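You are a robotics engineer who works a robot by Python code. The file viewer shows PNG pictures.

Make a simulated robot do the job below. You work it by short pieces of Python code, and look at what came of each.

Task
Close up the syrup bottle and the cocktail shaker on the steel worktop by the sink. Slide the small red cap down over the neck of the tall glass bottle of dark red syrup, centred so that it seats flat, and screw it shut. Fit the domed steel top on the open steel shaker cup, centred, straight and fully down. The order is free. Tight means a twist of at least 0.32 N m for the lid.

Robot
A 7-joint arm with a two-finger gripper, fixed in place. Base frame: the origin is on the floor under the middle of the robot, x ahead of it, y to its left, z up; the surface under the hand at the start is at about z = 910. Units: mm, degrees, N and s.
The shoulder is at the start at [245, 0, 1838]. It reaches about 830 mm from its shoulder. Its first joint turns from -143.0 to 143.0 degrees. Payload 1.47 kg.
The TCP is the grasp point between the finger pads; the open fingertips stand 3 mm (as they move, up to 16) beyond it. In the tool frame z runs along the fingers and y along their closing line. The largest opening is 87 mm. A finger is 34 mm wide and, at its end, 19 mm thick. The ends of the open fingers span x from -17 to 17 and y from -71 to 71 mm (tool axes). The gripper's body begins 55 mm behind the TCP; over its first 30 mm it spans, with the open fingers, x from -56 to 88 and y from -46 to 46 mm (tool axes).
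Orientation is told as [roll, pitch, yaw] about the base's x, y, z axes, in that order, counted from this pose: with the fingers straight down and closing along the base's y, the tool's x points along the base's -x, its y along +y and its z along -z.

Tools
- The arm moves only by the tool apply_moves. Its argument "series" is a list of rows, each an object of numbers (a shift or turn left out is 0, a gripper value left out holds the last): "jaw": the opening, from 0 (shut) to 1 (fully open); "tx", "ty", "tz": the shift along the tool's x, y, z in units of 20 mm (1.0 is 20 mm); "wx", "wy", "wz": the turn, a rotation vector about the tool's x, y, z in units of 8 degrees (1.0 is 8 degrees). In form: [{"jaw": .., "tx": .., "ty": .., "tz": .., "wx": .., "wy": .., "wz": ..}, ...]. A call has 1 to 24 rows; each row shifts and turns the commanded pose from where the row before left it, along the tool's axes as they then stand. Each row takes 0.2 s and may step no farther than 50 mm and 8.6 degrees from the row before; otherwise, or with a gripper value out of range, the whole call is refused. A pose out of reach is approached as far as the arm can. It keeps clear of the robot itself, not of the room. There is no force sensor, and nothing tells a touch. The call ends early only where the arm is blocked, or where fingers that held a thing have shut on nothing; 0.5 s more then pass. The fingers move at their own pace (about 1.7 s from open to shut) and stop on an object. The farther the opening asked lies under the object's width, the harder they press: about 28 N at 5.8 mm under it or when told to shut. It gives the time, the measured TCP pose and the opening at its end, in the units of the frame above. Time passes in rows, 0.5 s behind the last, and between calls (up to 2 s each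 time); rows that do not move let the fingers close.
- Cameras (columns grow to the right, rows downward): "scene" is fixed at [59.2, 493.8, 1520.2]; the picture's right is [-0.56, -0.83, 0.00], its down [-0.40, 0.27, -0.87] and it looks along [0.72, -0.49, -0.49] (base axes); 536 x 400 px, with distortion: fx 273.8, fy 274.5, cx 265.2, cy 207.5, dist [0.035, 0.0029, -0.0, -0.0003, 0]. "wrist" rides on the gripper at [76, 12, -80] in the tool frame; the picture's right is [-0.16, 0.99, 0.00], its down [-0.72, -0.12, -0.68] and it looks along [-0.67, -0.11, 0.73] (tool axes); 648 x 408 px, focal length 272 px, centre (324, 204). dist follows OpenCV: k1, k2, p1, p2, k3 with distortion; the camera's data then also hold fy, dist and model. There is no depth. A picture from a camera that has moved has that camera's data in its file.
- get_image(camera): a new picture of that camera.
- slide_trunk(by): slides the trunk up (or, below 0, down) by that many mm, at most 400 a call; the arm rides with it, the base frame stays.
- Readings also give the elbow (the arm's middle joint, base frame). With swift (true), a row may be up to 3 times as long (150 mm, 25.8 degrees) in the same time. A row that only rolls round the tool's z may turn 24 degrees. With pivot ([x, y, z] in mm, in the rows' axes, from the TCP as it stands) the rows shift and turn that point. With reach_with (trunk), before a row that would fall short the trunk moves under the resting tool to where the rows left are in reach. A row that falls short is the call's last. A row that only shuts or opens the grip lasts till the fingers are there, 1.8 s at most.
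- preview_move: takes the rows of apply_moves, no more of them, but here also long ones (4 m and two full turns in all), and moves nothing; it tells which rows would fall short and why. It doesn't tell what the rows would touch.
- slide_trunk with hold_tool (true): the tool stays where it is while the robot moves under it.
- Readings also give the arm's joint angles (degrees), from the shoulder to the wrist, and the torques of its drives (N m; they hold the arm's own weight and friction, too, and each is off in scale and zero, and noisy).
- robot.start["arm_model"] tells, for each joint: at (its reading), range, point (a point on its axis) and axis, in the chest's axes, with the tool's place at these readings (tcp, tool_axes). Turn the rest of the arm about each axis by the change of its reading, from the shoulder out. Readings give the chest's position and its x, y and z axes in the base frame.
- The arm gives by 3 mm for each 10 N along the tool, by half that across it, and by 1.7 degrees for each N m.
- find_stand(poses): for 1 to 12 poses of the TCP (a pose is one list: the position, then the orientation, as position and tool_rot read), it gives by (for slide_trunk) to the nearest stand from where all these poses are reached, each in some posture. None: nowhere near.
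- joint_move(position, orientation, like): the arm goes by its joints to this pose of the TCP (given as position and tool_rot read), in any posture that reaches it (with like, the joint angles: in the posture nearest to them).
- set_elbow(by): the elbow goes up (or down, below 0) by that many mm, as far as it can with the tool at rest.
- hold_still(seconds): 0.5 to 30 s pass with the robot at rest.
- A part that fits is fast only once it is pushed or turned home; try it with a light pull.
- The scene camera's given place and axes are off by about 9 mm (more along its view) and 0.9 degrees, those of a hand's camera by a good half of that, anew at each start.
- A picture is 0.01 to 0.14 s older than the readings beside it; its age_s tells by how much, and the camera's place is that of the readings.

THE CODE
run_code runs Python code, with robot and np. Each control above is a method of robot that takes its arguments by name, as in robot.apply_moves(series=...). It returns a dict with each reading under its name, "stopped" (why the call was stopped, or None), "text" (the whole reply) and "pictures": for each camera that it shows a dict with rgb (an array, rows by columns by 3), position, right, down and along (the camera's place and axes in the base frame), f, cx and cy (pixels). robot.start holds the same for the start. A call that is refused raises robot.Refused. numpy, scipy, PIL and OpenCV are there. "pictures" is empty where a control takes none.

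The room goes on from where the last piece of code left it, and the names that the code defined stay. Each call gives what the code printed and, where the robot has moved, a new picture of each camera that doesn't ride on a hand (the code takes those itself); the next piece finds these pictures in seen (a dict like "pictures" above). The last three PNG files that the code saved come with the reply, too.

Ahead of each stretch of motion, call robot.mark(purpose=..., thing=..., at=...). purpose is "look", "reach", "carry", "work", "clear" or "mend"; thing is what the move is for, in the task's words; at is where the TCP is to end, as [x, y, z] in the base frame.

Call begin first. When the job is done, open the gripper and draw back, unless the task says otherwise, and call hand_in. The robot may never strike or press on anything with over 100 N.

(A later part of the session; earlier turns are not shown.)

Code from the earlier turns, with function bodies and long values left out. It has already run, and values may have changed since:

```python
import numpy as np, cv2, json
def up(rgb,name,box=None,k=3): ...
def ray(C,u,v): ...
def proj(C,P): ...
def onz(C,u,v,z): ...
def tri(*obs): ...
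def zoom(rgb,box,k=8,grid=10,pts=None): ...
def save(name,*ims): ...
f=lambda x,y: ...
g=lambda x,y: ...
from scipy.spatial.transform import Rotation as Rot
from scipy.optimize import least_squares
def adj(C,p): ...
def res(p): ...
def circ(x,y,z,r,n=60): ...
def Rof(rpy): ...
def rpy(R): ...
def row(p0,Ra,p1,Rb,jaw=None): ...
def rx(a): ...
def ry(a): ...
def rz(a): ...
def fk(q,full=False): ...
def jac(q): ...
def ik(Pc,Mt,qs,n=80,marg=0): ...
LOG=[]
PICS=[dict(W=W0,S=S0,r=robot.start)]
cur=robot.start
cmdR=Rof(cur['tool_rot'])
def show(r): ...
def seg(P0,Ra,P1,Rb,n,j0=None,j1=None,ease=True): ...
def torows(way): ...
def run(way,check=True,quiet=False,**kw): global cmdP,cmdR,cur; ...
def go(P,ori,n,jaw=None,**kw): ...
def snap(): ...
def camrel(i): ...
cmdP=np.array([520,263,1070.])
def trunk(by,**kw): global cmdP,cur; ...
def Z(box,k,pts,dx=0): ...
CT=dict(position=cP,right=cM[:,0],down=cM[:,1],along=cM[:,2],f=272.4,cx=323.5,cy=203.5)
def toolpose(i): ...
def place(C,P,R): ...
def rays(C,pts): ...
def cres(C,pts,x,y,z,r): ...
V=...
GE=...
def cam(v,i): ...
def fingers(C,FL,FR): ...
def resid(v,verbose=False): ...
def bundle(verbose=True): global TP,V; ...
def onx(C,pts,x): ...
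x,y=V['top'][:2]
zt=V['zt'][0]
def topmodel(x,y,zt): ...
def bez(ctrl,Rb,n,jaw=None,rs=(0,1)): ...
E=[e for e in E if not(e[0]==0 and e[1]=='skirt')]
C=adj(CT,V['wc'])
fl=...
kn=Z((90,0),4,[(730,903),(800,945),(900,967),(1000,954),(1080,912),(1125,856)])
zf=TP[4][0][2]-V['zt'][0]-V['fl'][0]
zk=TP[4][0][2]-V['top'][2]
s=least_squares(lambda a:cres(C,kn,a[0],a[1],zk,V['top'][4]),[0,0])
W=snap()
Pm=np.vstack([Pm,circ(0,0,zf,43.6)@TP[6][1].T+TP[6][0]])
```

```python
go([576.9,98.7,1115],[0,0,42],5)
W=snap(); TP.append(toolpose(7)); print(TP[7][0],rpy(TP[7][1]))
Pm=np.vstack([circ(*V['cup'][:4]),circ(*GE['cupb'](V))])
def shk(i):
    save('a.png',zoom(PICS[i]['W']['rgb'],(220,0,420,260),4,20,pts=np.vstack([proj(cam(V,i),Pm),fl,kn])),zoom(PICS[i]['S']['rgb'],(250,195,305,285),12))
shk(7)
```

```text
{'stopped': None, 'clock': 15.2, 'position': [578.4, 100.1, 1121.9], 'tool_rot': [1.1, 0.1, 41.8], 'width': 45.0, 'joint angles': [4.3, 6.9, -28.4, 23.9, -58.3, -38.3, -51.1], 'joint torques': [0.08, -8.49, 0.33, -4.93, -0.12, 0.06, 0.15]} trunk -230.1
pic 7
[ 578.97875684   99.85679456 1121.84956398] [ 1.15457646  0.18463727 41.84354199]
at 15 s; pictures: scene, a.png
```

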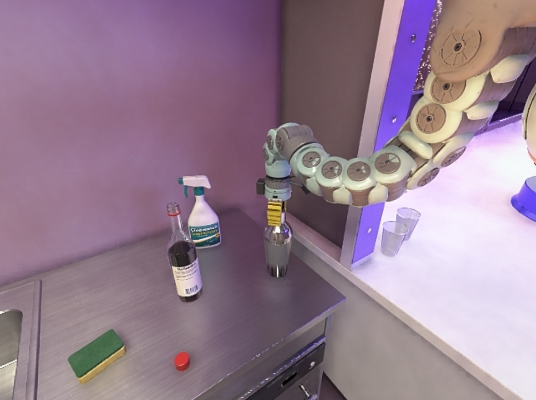

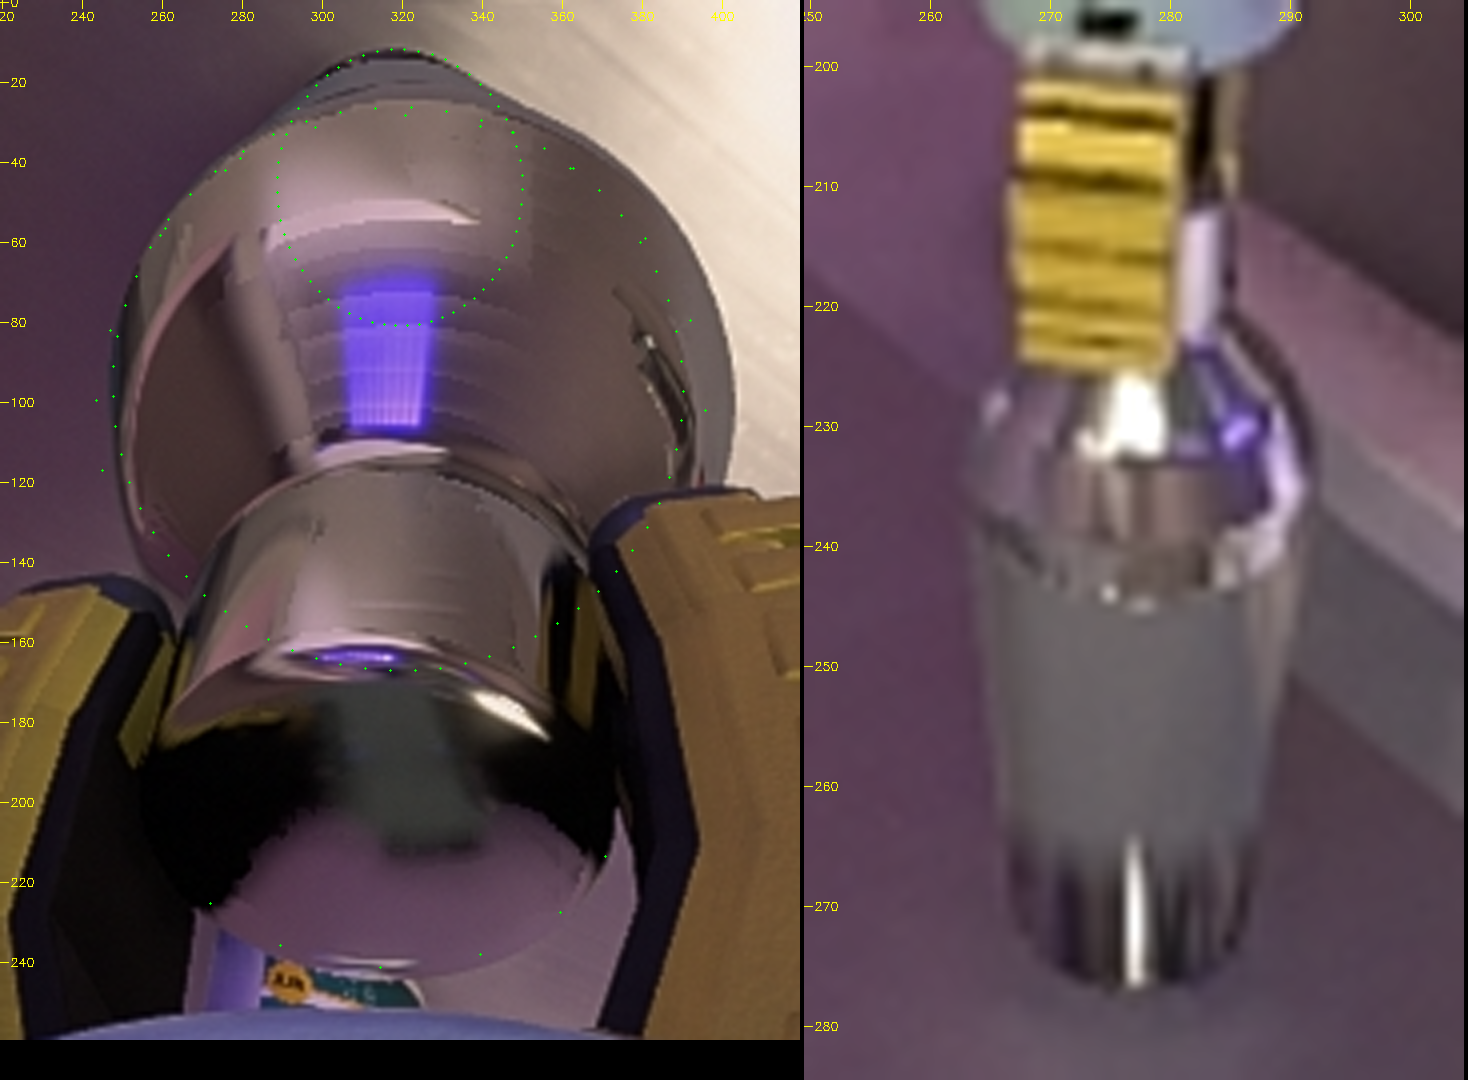

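```python
def avg(camera,n=8):
    return np.mean([robot.get_image(camera=camera)['pictures'][camera]['rgb'].astype(float) for _ in range(n)],0)
def gam(a,g=.75): return (255*(np.clip(a,0,255)/255.)**g).astype(np.uint8)
Sv=avg('scene');Wv=avg('wrist')
save('a.png',zoom(gam(PICS[6]['S']['rgb']),(257,205,297,282),14),zoom(gam(Sv),(257,205,297,282),14))
save('b.png',zoom(gam(Wv),(230,0,420,130),8))
save('c.png',zoom(gam(PICS[5]['S']['rgb']),(240,220,295,265),14),zoom(gam(PICS[1]['S']['rgb']),(212,270,257,322),14))
def force(r,r0):
    P,M,J=jac(r['joint angles']); J[:3]/=1000; d=np.array(r['joint torques'])-r0['joint torques']
    return -np.linalg.lstsq(J.T,d,rcond=None)[0].round(2)
print(force(LOG[-1],LOG[-2]))
```

```text
[10.77  0.76 19.79 -0.76  2.93  0.23]
at 15 s; pictures: a.png, b.png, c.png
```

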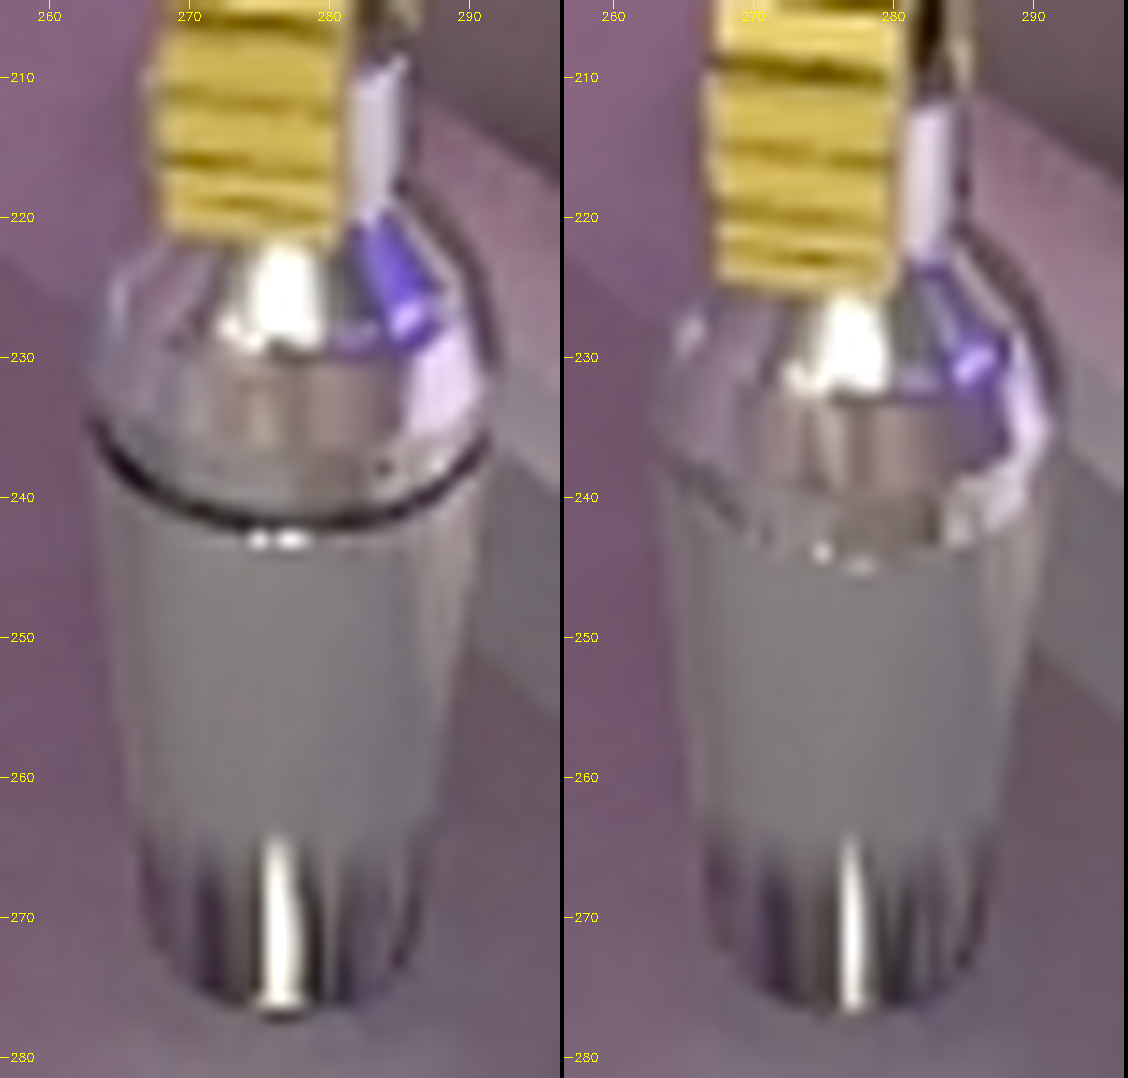

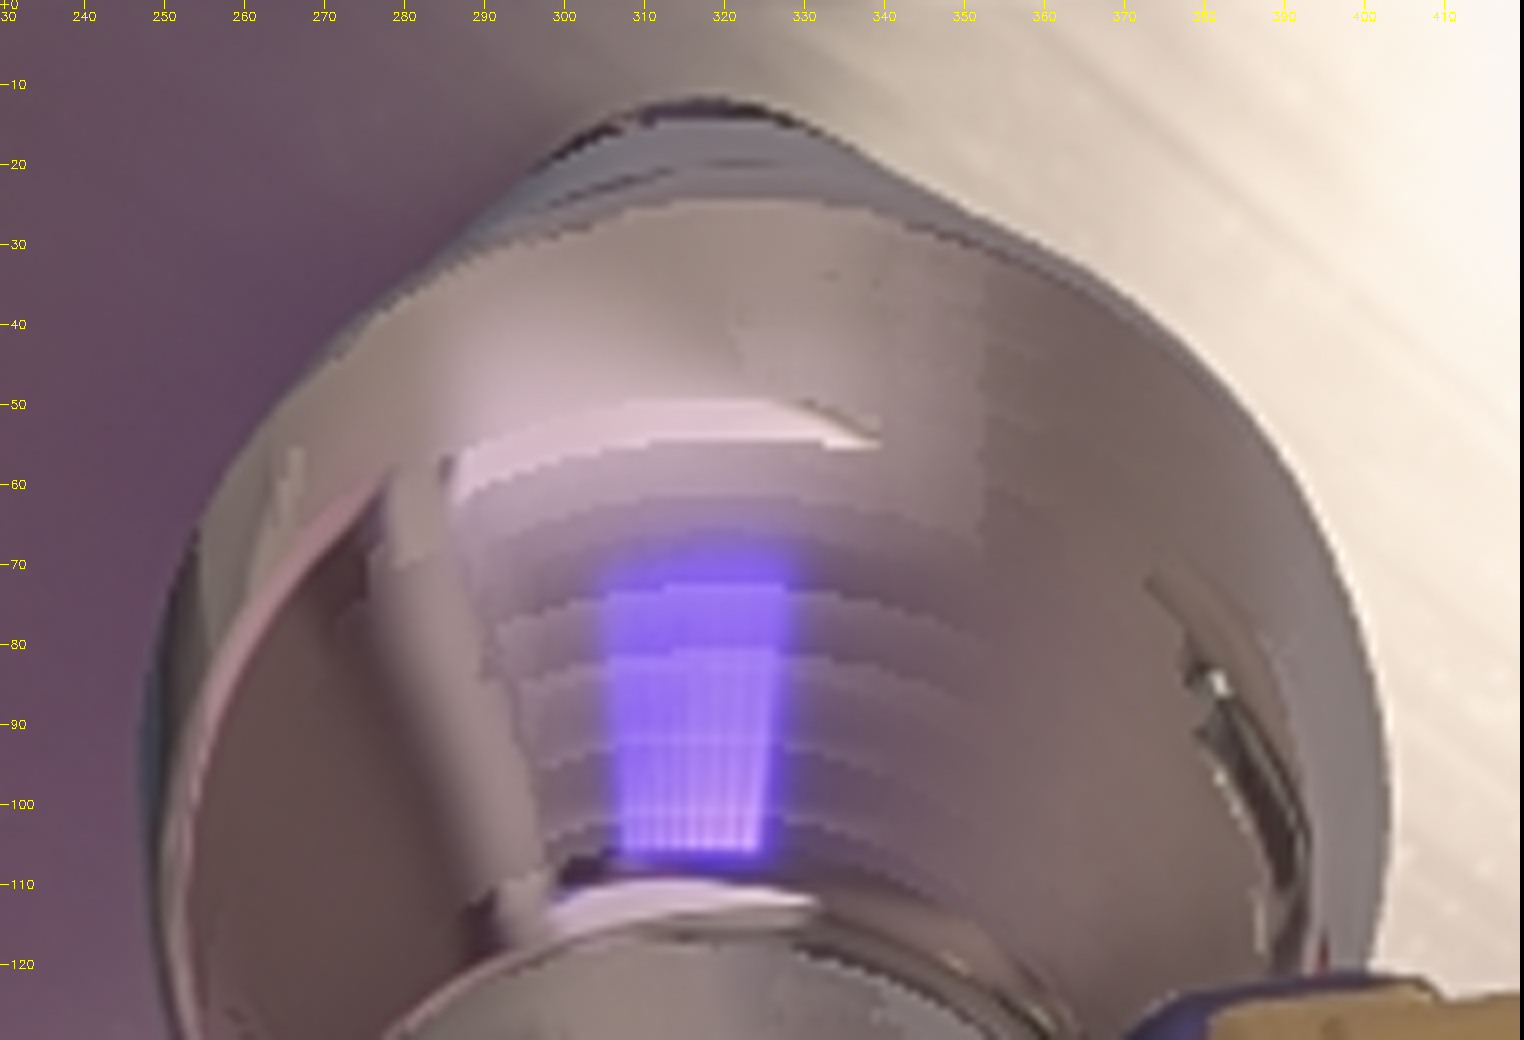

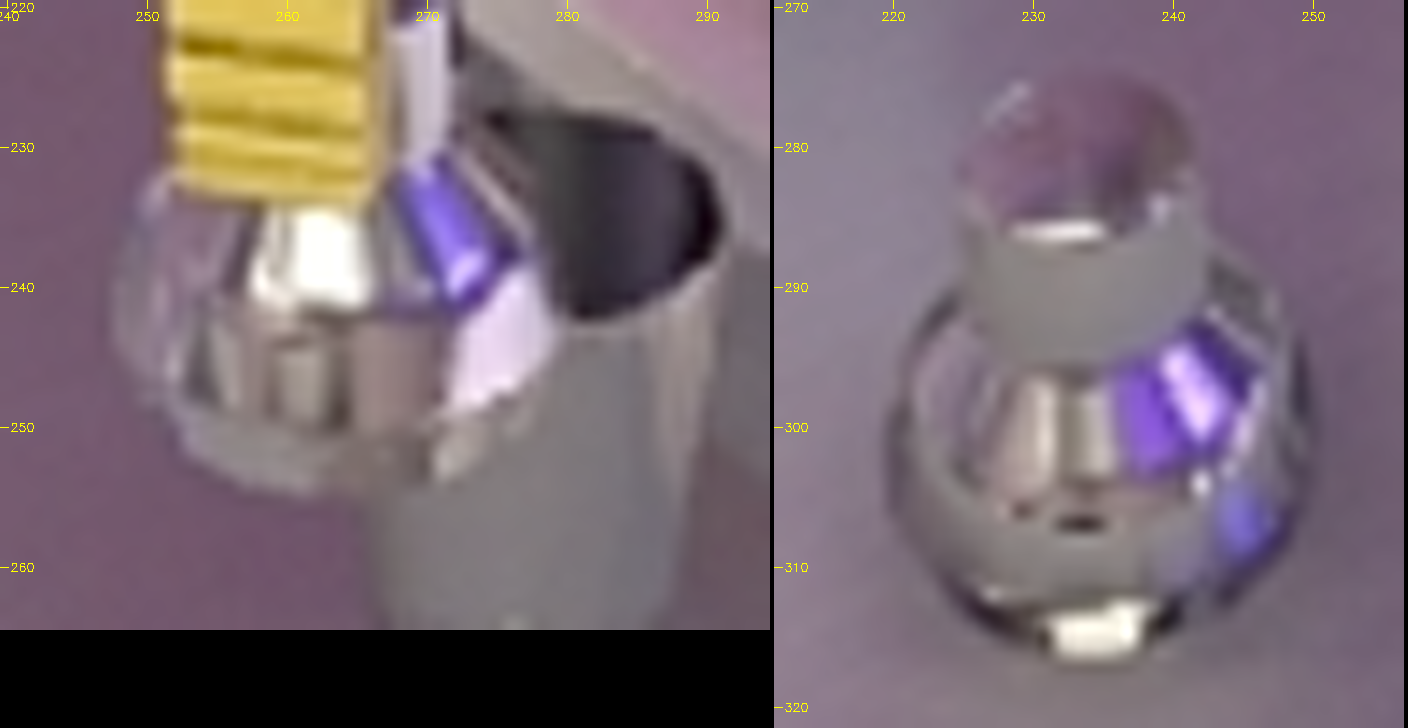

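```python
def jac2(q):
    P,M,pts,ax=fk(q,True); J=np.zeros((6,7)); n=[1,3,2,4,1,3,1]
    for i,o_,a in ax: J[:3,i]=n[i]*np.cross(a,P-o_)/1000; J[3:,i]=n[i]*a
    return J
def force(r,r0):
    J=jac2(r['joint angles']); d=np.array(r['joint torques'])-r0['joint torques']; w=1/np.array([.3,.6,.3,.2,.05,.07,.05])
    s=np.linalg.lstsq(J.T*w[:,None],d*w,rcond=None)[0]; return -s.round(2),(J.T@s-d).round(2)
print(force(LOG[-1],LOG[-2])); print(jac2(cur['joint angles']).round(2))
side=np.vstack([Z((90,0),4,[(1165,238),(1210,320),(1225,410),(622,470)]),Z((130,0),4,[(456,400),(470,330),(520,235)]),Z((220,0),7,[(168,700),(185,585),(240,455),(1232,720),(1210,595),(1140,450),(1225,835),(182,850)])])
ring=Z((220,0),7,[(690,213),(560,232),(800,228)])
s=least_squares(lambda a:cres(C,np.vstack([side,ring]),-.1,-.1,a[0],a[1]),[66,41]);print('flange z,r',s.x,s.fun.round(1))
s=least_squares(lambda a:cres(C,side,-.1,-.1,a[0],a[1]),[66,41]);print('flange z,r',s.x,s.fun.round(1)); zf,rf=s.x
bot=Z((90,0),4,[(925,115),(1000,126),(835,127)])
for zb in (77,79): s=least_squares(lambda a:cres(C,bot,-.1,-.1,zb,a[0]),[41]);print('bottom r',zb,s.x,s.fun.round(1))
pp=proj(C,np.vstack([circ(-.1,-.1,zf,rf),circ(-.1,-.1,79,s.x[0])]))
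save('a.png',zoom(gam(PICS[5]['W']['rgb'],1),(235,15,405,135),9,pts=pp))
save('b.png',zoom(gam(PICS[4]['W']['rgb'],.6),(235,15,405,135),9))
save('c.png',zoom(gam(PICS[5]['W']['rgb'],.6),(110,0,280,150),8))
```

```text
(array([ 8.11, -0.62, 19.52,  0.06,  1.4 ,  0.1 ]), array([-0.69,  0.29,  0.74,  0.09,  0.03, -0.01, -0.  ]))
[[ 0.1   0.93  0.03  0.36  0.04  0.54  0.  ]
 [-0.33 -0.07 -0.63 -0.29  0.24 -0.09  0.  ]
 [ 0.    0.92 -0.19  0.33  0.   -0.01  0.  ]
 [ 0.   -0.22 -1.87  1.02  0.9  -0.48 -0.02]
 [ 0.   -2.99  0.14 -2.27 -0.15 -2.96  0.01]
 [-1.   -0.   -0.71 -3.13  0.4  -0.02 -1.  ]]
flange z,r [67.46589245 43.47174268] [ 0.8  0.5 -0.3 -0.   0.1 -0.3 -0.2  0.1  0.4  0.8 -0.5 -0.7 -0.7 -0.2  0.4  0.2 -0.1 -0.5]
flange z,r [67.68759159 43.50556638] [ 0.7  0.5 -0.3  0.   0.1 -0.3 -0.3  0.1  0.4  0.8 -0.5 -0.8 -0.8 -0.1  0.4]
bottom r 77 [42.61340158] [-0.1  0.   0. ]
bottom r 79 [42.28230942] [-0.1  0.   0.1]
at 15 s; pictures: a.png, b.png, c.png
```

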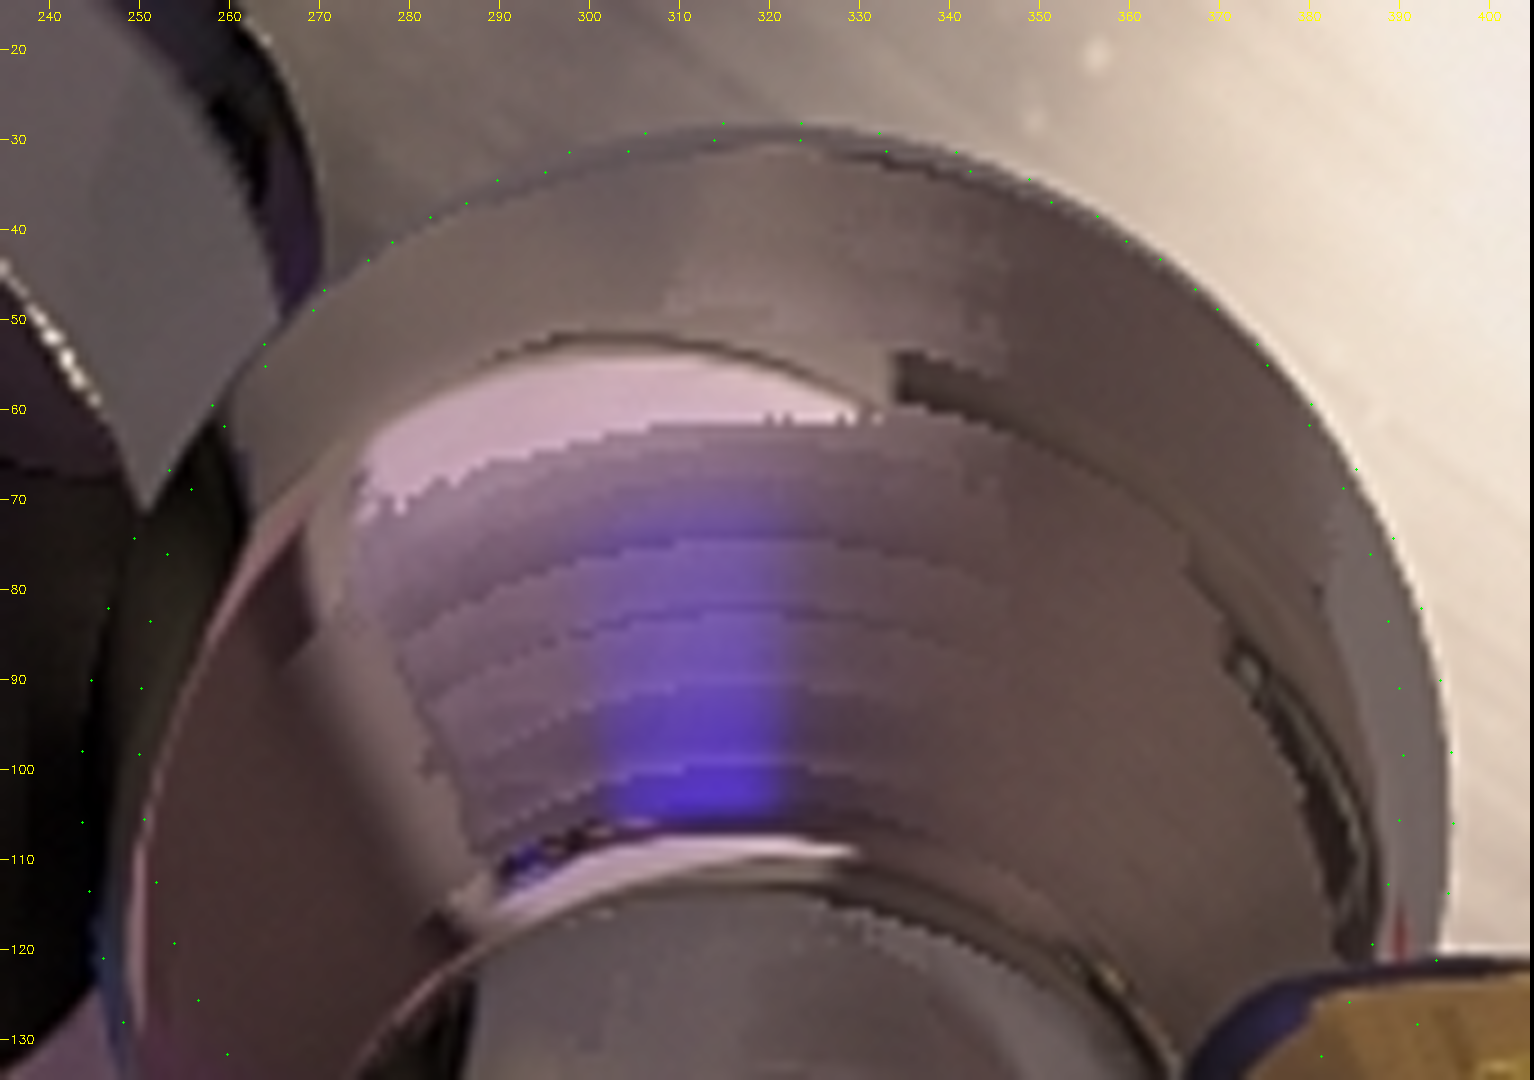

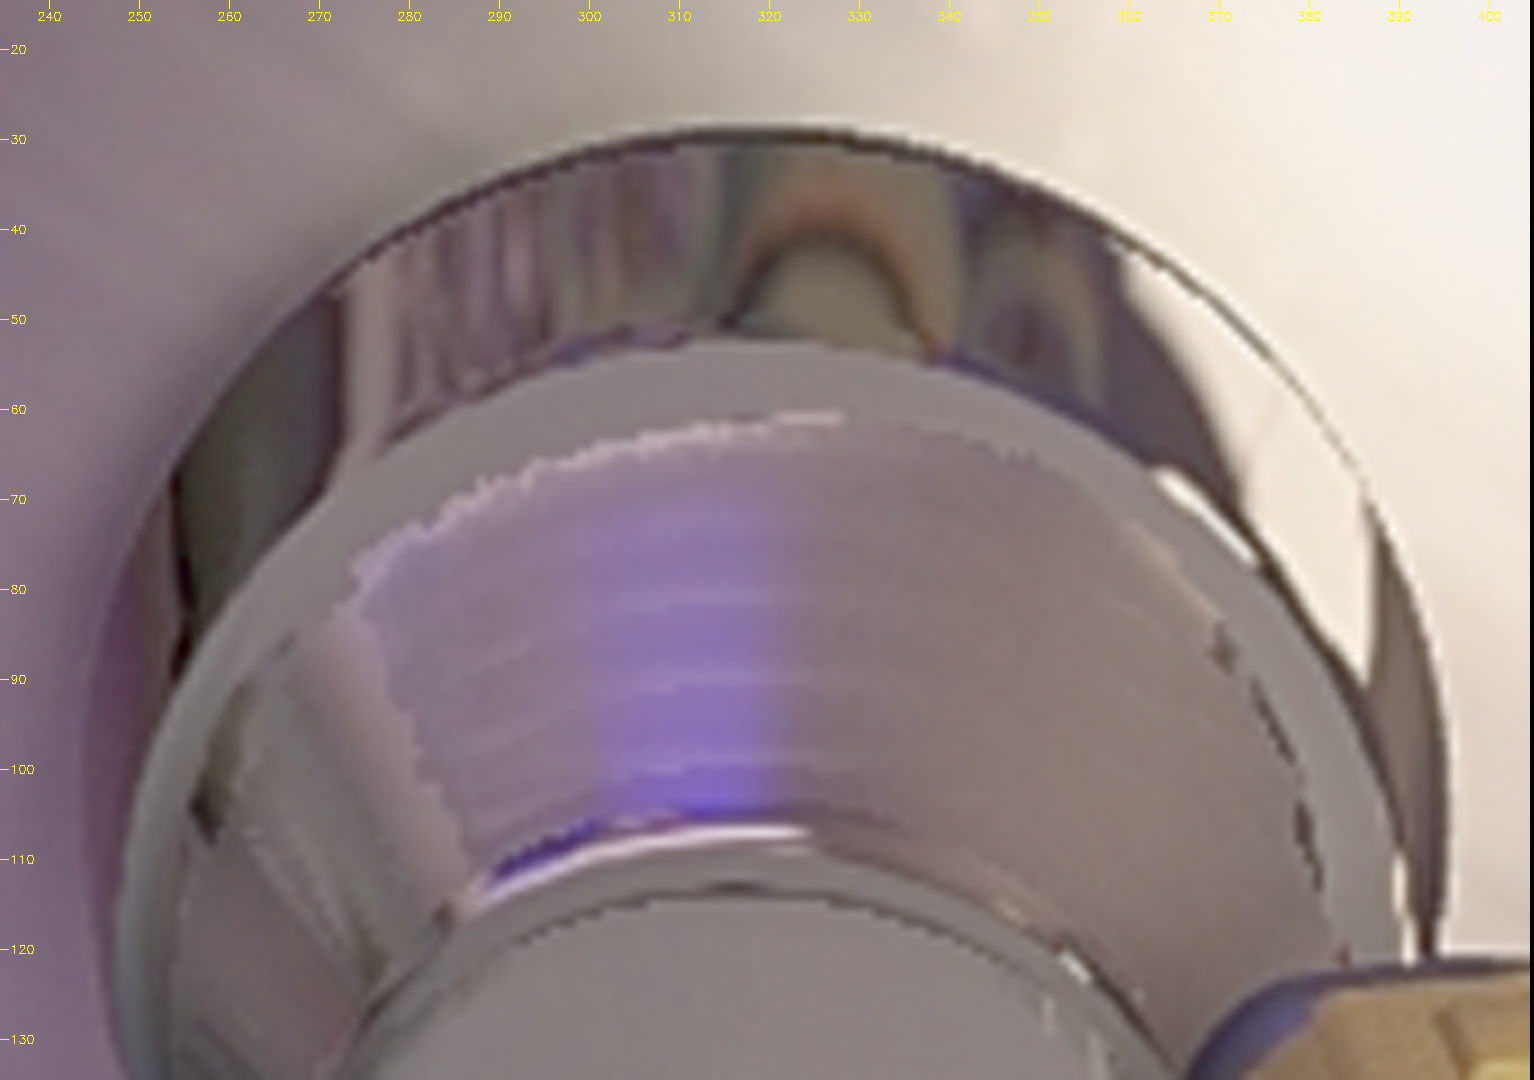

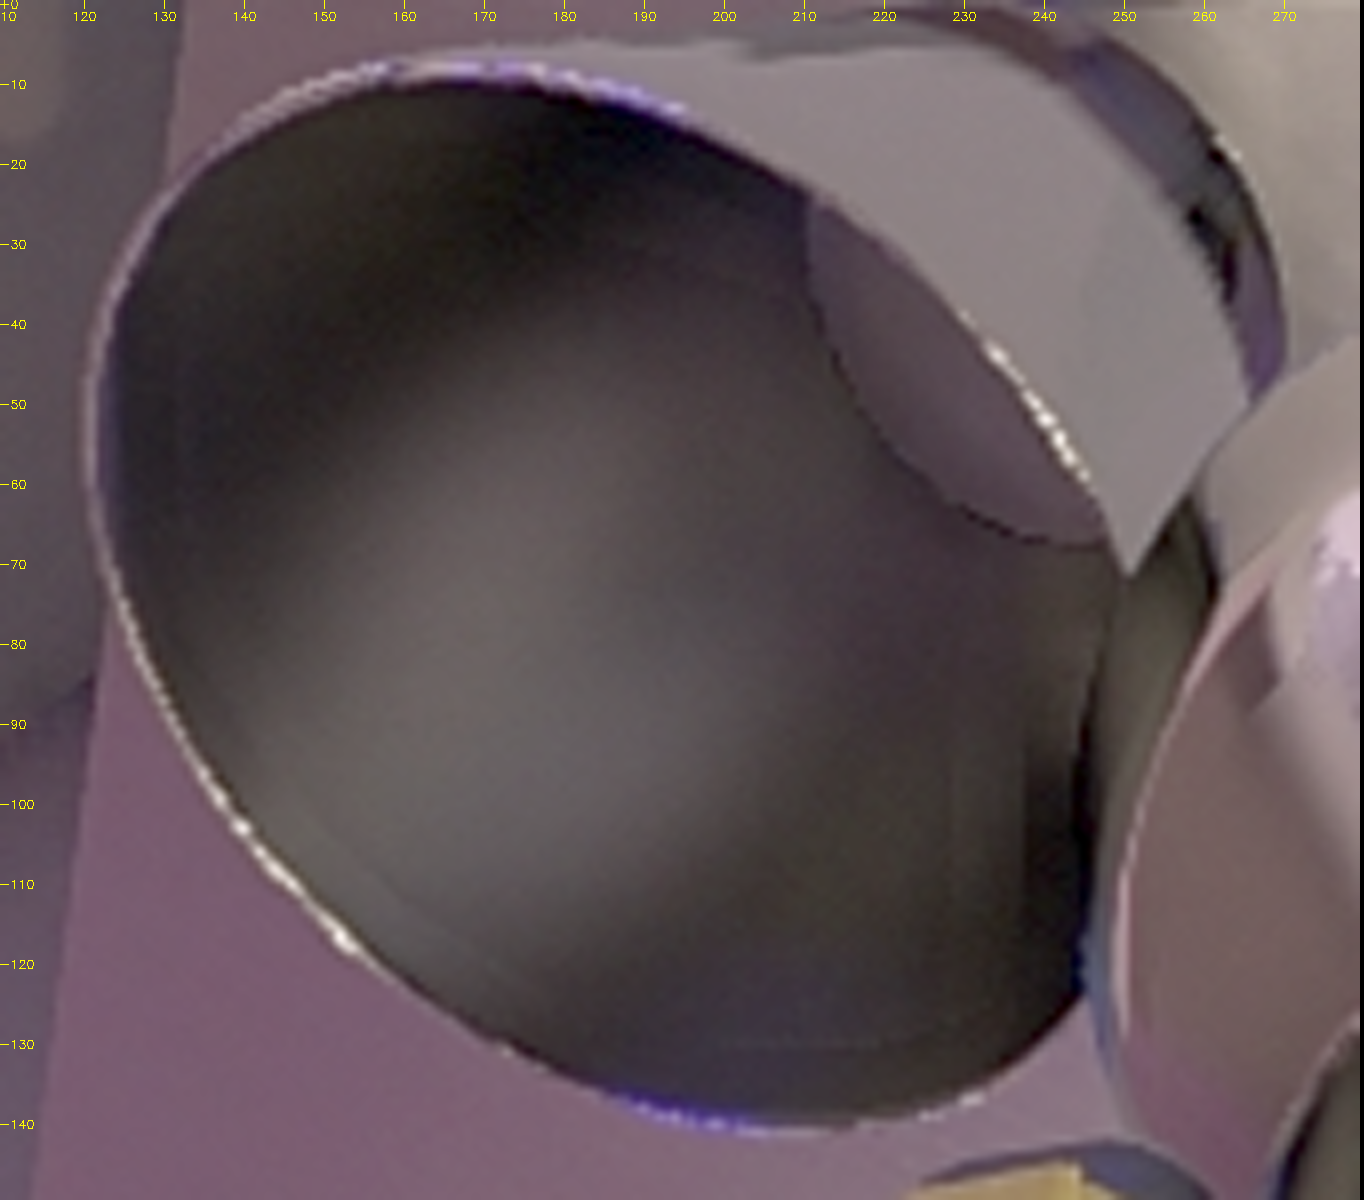

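```python
def local(C,P,R):
    return place(C,-R.T@P,R.T)
def lidfit(flp,knp,botp=None):
    def f(a):
        Cl=local(C,a[:3],Rot.from_rotvec(np.radians([a[3],a[4],0])).as_matrix())
        r=np.r_[cres(Cl,flp,0,0,zf,rf),cres(Cl,knp,0,0,zk,V['top'][4])]
        if botp is not None: r=np.r_[r,cres(Cl,botp,0,0,79,42.3)]
        return r
    s=least_squares(f,np.zeros(5)); print(s.x.round(2),s.fun.round(1)); return s.x
def lidworld(a,i):
    R=Rot.from_rotvec(np.radians([a[3],a[4],0])).as_matrix(); P,Rt=TP[i]
    print('bottom centre',(P+Rt@(a[:3]+R@[0,0,79])).round(1),'up axis (deg)',np.degrees(Rt@R@[0,0,-1])[:2].round(1))
a=lidfit(np.vstack([side,ring]),kn,bot); lidworld(a,6)
fl7=Z((230,0),8,[(137,760),(150,640),(200,520),(300,385),(440,280),(600,218),(740,197),(880,211),(1020,262),(1340,560),(1382,690),(1392,800),(1382,920),(150,930)])
kn7=Z((220,0),4,[(215,910),(290,953),(400,977),(490,966),(560,922),(605,860)])
b7=Z((230,0),8,[(740,160),(1000,232)])
a7=lidfit(fl7,kn7,b7); lidworld(a7,7)
for i,pts in((6,Z((220,0),7,[(570,137),(630,95),(720,77),(800,100),(850,137)])),(7,Z((230,0),8,[(555,152),(620,113),(710,97),(790,115),(850,148)]))):
    s=least_squares(lambda a:cres(cam(V,i),pts,a[0],a[1],V['zt'][0]+1,V['cup'][4]),[576,99]);print('cup base',i,s.x,s.fun.round(1))
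save('a.png',zoom(gam(Wv,.55),(200,100,440,270),6))
save('b.png',zoom(gam(PICS[6]['W']['rgb'],.55),(200,100,440,270),6))
```

```text
[-0.78 -0.18  0.04  0.01  0.56] [ 1.   0.7 -0.1 -0.2 -0.1 -0.5 -0.3 -0.1  0.2  0.7 -0.3 -0.6 -0.6  0.1  0.3  0.3 -0.  -0.3 -0.1 -0.1  0.2  0.1 -0.  -0.1 -0.2  0.  -0.1]
bottom centre [ 576.3  100.  1054.7] up axis (deg) [0.6 0.3]
[-0.75 -0.56 -1.81 -2.93  2.83] [ 0.2  0.7  0.2 -0.1 -0.4 -0.4  0.  -0.1 -0.8  0.7  0.6  0.3  0.5  1.  -1.5 -0.7  0.8  1.3 -0.6 -0.9  1.5 -1.1]
bottom centre [ 573.1  101.3 1045. ] up axis (deg) [ 5. -1.]
cup base 6 [576.14618116  98.30124731] [ 0.1 -0.1 -0.  -0.   0.1]
cup base 7 [577.08235572  97.85954007] [ 0.1 -0.  -0.1 -0.1  0.2]
at 15 s; pictures: a.png, b.png
```

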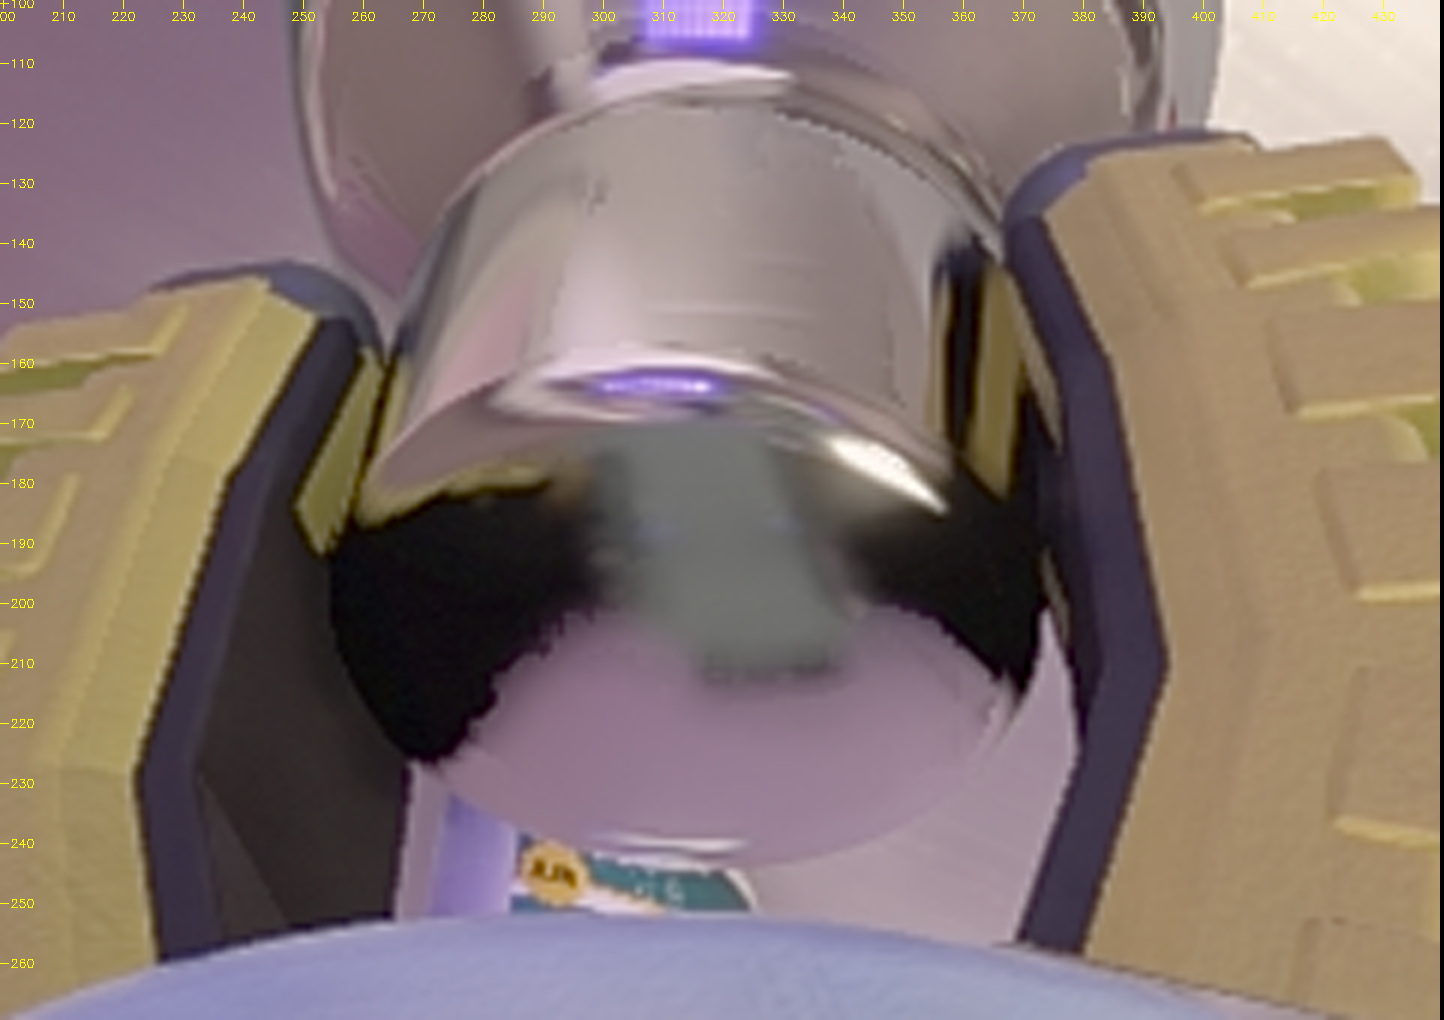

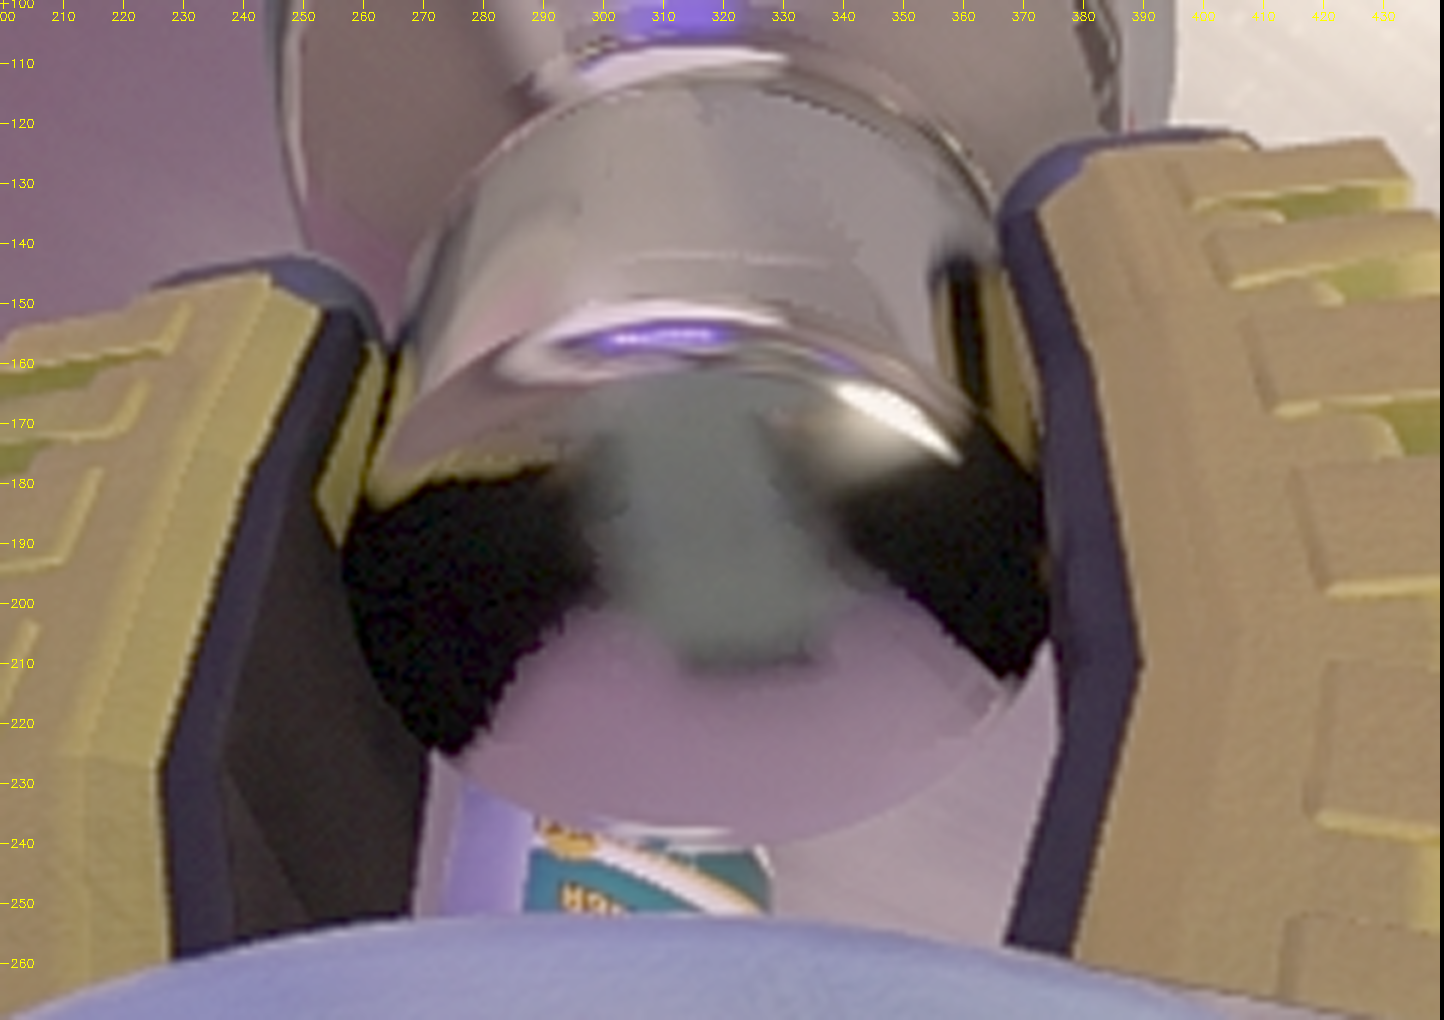

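```python
from scipy.ndimage import gaussian_filter, map_coordinates
Sc=cam(V,'S'); box=(258,226,297,248)
lin=lambda a:(a/255.)**2.2
I6=PICS[6]['S']['rgb'].astype(float).mean(2)
print(I6[230:246,261:295].astype(int))
def render(rb,zb,cx=576.3,cy=100,k=8):
    uu,vv=np.meshgrid((np.arange((box[2]-box[0])*k)+.5)/k-.5+box[0],(np.arange((box[3]-box[1])*k)+.5)/k-.5+box[1])
    d=rays(Sc,np.c_[uu.ravel(),vv.ravel()]); at=lambda z:(Sc['position']+d*((z-Sc['position'][2])/d[:,2:]))[:,:2]
    m=(np.linalg.norm(at(1047.3)-V['cup'][:2],axis=1)<40.8)&(np.linalg.norm(at(zb)-[cx,cy],axis=1)>rb)&(np.linalg.norm(at(1133.7-72)-[cx,cy],axis=1)>43.4)
    return m.reshape(uu.shape).reshape(-1,k,uu.shape[1]//k,k).mean((1,3))
ims=[zoom(np.repeat(I6[:,:,None],3,2).astype(np.uint8),box,12)]
for rb,zb in((42.4,1054.7),(43.4,1056),(40,1053.5)):
    m=render(rb,zb); A=I6.copy(); A[box[1]:box[3],box[0]:box[2]]=105-85*gaussian_filter(m,.4); ims.append(zoom(np.repeat(A[:,:,None],3,2).astype(np.uint8),box,12)); print(rb,m.sum(0)[3:37].round(1))
save('a.png',np.vstack(ims[:2]),np.vstack(ims[2:]))
Sm=np.mean([PICS[i]['S']['rgb'].astype(float) for i in (0,1)],0)
save('b.png',zoom(gam(Sm*1.5,.9),(214,290,256,322),18),zoom(gam(PICS[5]['S']['rgb']*1.6-60,1),(242,228,284,260),18))
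```

```text
[[ 77  77  83  95  97 100 109 110  99  96 106 121 139 153 138  84  71  74  82  82  82  79  75  76  77 119 206 227 217 167  76  71 113 119]
 [ 76  75  88  96  96 102 109 108 104 116 116 114 121 135 129 113  94  88 110 117 108  99  90  83  84 142 217 220 221 189 106  87 107 112]
 [ 75  76  82  97  96 104 114 105 105 120 122 112 110 102 110 103  98  97 112 119 112 103  93  84  93 152 215 218 222 202 140 105 111 110]
 [ 76  75  77  87 101 107 116 101 103 119 126 114 111 109 126 111  99  93 109 115 110 101  92  82 102 166 211 218 225 200 124 107 111 112]
 [ 76  75  64  73  90 101 106 100 105 124 130 112 108 111 133 119  99  94 110 117 110 101  91  80  91 178 213 220 214 149 116 112 113 112]
 [ 76  74  52  45  88  82  84 100 104 124 128 111 105 112 137 124  99  93 108 115 108 101  90  79  97 184 199 197 167 139  97 113 117 116]
 [ 77  76  70  38  69  86  80  84  96 109 113 115 111 117 131 125 101  94 107 113 108 100  94  98 135 152 149 158 151 112  61 105 116 119]
 [ 74  74  80  42  22  70  78  81  92 103 108 111 113 114 112 109  98  96  96  91  88  90 101 114 143 132 147 181 133  48  65  96  99 119]
 [ 75  75  83  79  21  14  63  78  90 105 103  96 108 108 112 112 106  99  90  86  83  79  91  68 130 127 158 178  52  47  98  87  83  87]
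 [ 76  74  81  96  70  22  16  52  77 105 112 110 111 112 115 115 111  93  86  87  83  77 101 126 152 123 106  51  76 132 102  83  82  79]
 [ 75  74  79  92  89  80  45  34  40  68  78  96 111 115 118 116 112  95  89  88  86  78  99 124 104  57  33  68 145 125  96  81  81  82]
 [ 78  76  79  89  84  87  94  71  51  31  19  35  48  59  80  86  84  77  70  66  49  42  46  45  26  62  93 142 141 117  91  82  81  82]
 [ 78  76  78  87  86  82  91  97  99  90  73  44  31  19  50  37  61  56  43  35  25  29  43  63  83 115 120 138 130 114  87  80  81  82]
 [ 78  76  76  86  86  83  91  98 104 107 111 115 116 103 213 130 238 192  98  93 108 100 109 111 109 118 114 128 125 117  77  79  81  82]
 [ 77  75  75  84  88  85  91  97 101 104 107 108 111 107 111  98 106 104 100 100  97  90 100 101  92 107 110 123 125 120  80  81  80  83]
 [ 76  75  72  83  88  83  91  97  99 103 107 105 108 106 106 106 105 105 102 100  98  96  96  97  91 101 110 120 119 111  81  84  83  82]]
42.4 [0.  0.  0.  0.7 1.1 1.3 1.4 1.5 1.5 1.5 1.6 1.6 1.6 1.6 1.6 1.7 1.6 1.6 1.6 1.7 1.7 1.7 1.6 1.6 1.6 1.6 1.6 1.5 1.4 1.3 0.6 0.  0.  0. ]
43.4 [0.  0.  0.  0.5 1.1 1.3 1.5 1.6 1.6 1.7 1.7 1.8 1.8 1.8 1.8 1.8 1.8 1.8 1.8 1.8 1.8 1.8 1.8 1.8 1.7 1.7 1.6 1.6 1.5 1.2 0.4 0.  0.  0. ]
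40 [0.  0.  0.  1.8 1.8 1.8 1.8 1.8 1.8 1.8 1.8 1.8 1.8 1.8 1.8 1.9 1.8 1.8 1.8 1.8 1.9 1.9 1.9 1.9 1.9 1.9 1.9 2.  2.  2.2 1.5 0.  0.  0. ]
at 15 s; pictures: a.png, b.png
```

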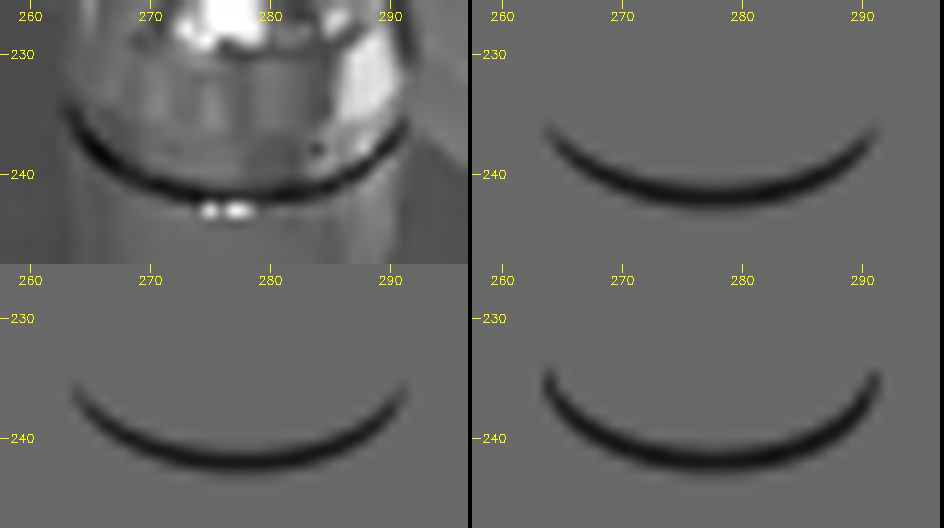

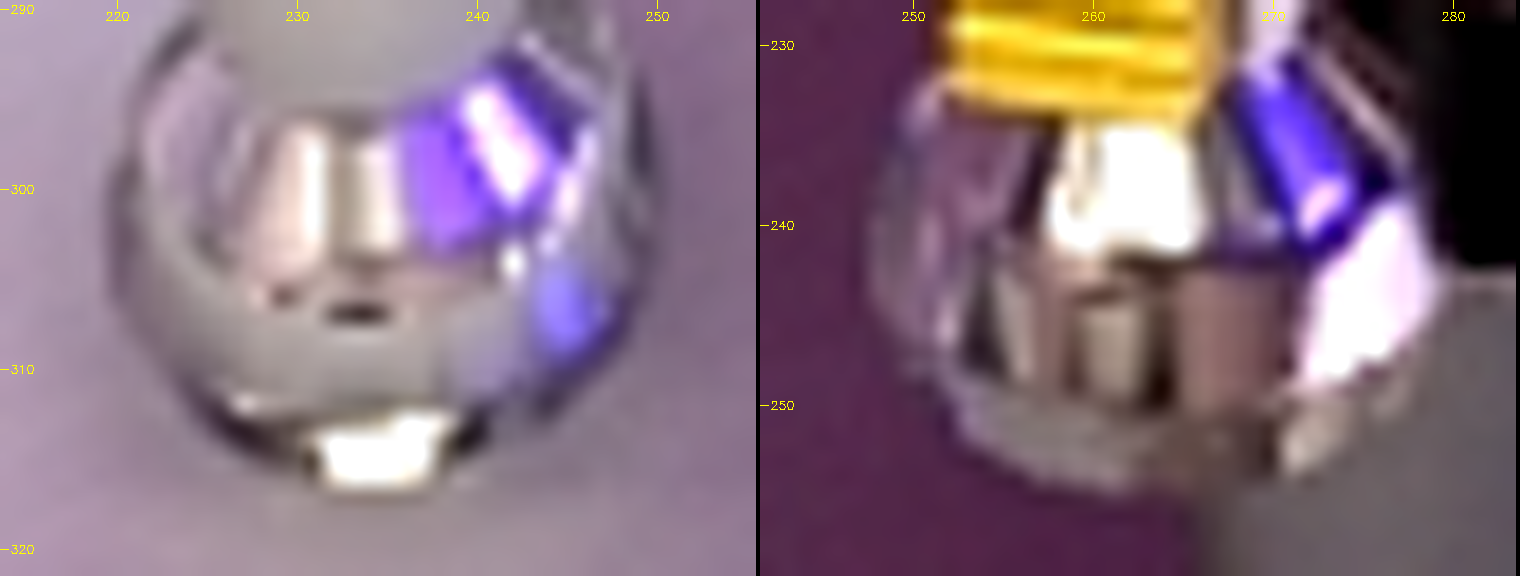

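```python
robot.mark(purpose='mend',thing='domed steel top',at=[578,99,1124])
r6=PICS[6]['r']
go([578.3,98.7,1123.5],[0,0,42],2)
W=snap(); TP.append(toolpose(8)); print(TP[8][0],rpy(TP[8][1]),force(cur,r6))
Sv=avg('scene');Wv=avg('wrist')
save('a.png',zoom(gam(PICS[6]['S']['rgb']),(257,205,297,282),12),zoom(gam(PICS[7]['S']['rgb']),(257,205,297,282),12),zoom(gam(Sv),(257,205,297,282),12))
save('b.png',zoom(gam(Wv),(230,0,420,130),8,pts=np.vstack([side,ring,bot])))
save('c.png',zoom(gam(Wv,.55),(200,100,440,270),6,pts=kn))
```

```text
{'stopped': None, 'clock': 16.0, 'position': [577.4, 98.9, 1124.2], 'tool_rot': [0.3, 0.1, 41.9], 'width': 42.6, 'joint angles': [3.0, 7.0, -28.3, 24.3, -59.1, -38.4, -51.4], 'joint torques': [-0.09, 11.61, -1.92, 0.76, -0.13, -0.09, 0.08]} trunk -231.3
pic 8
[ 577.7477668    98.79016757 1124.22049958] [ 0.35621015  0.11380527 41.78876121] (array([ 2.25, -0.49,  0.51,  0.22,  0.33,  0.02]), array([ 0.02, -0.01, -0.03, -0.  , -0.  ,  0.  ,  0.  ]))
at 16 s; pictures: scene, a.png, b.png, c.png
```

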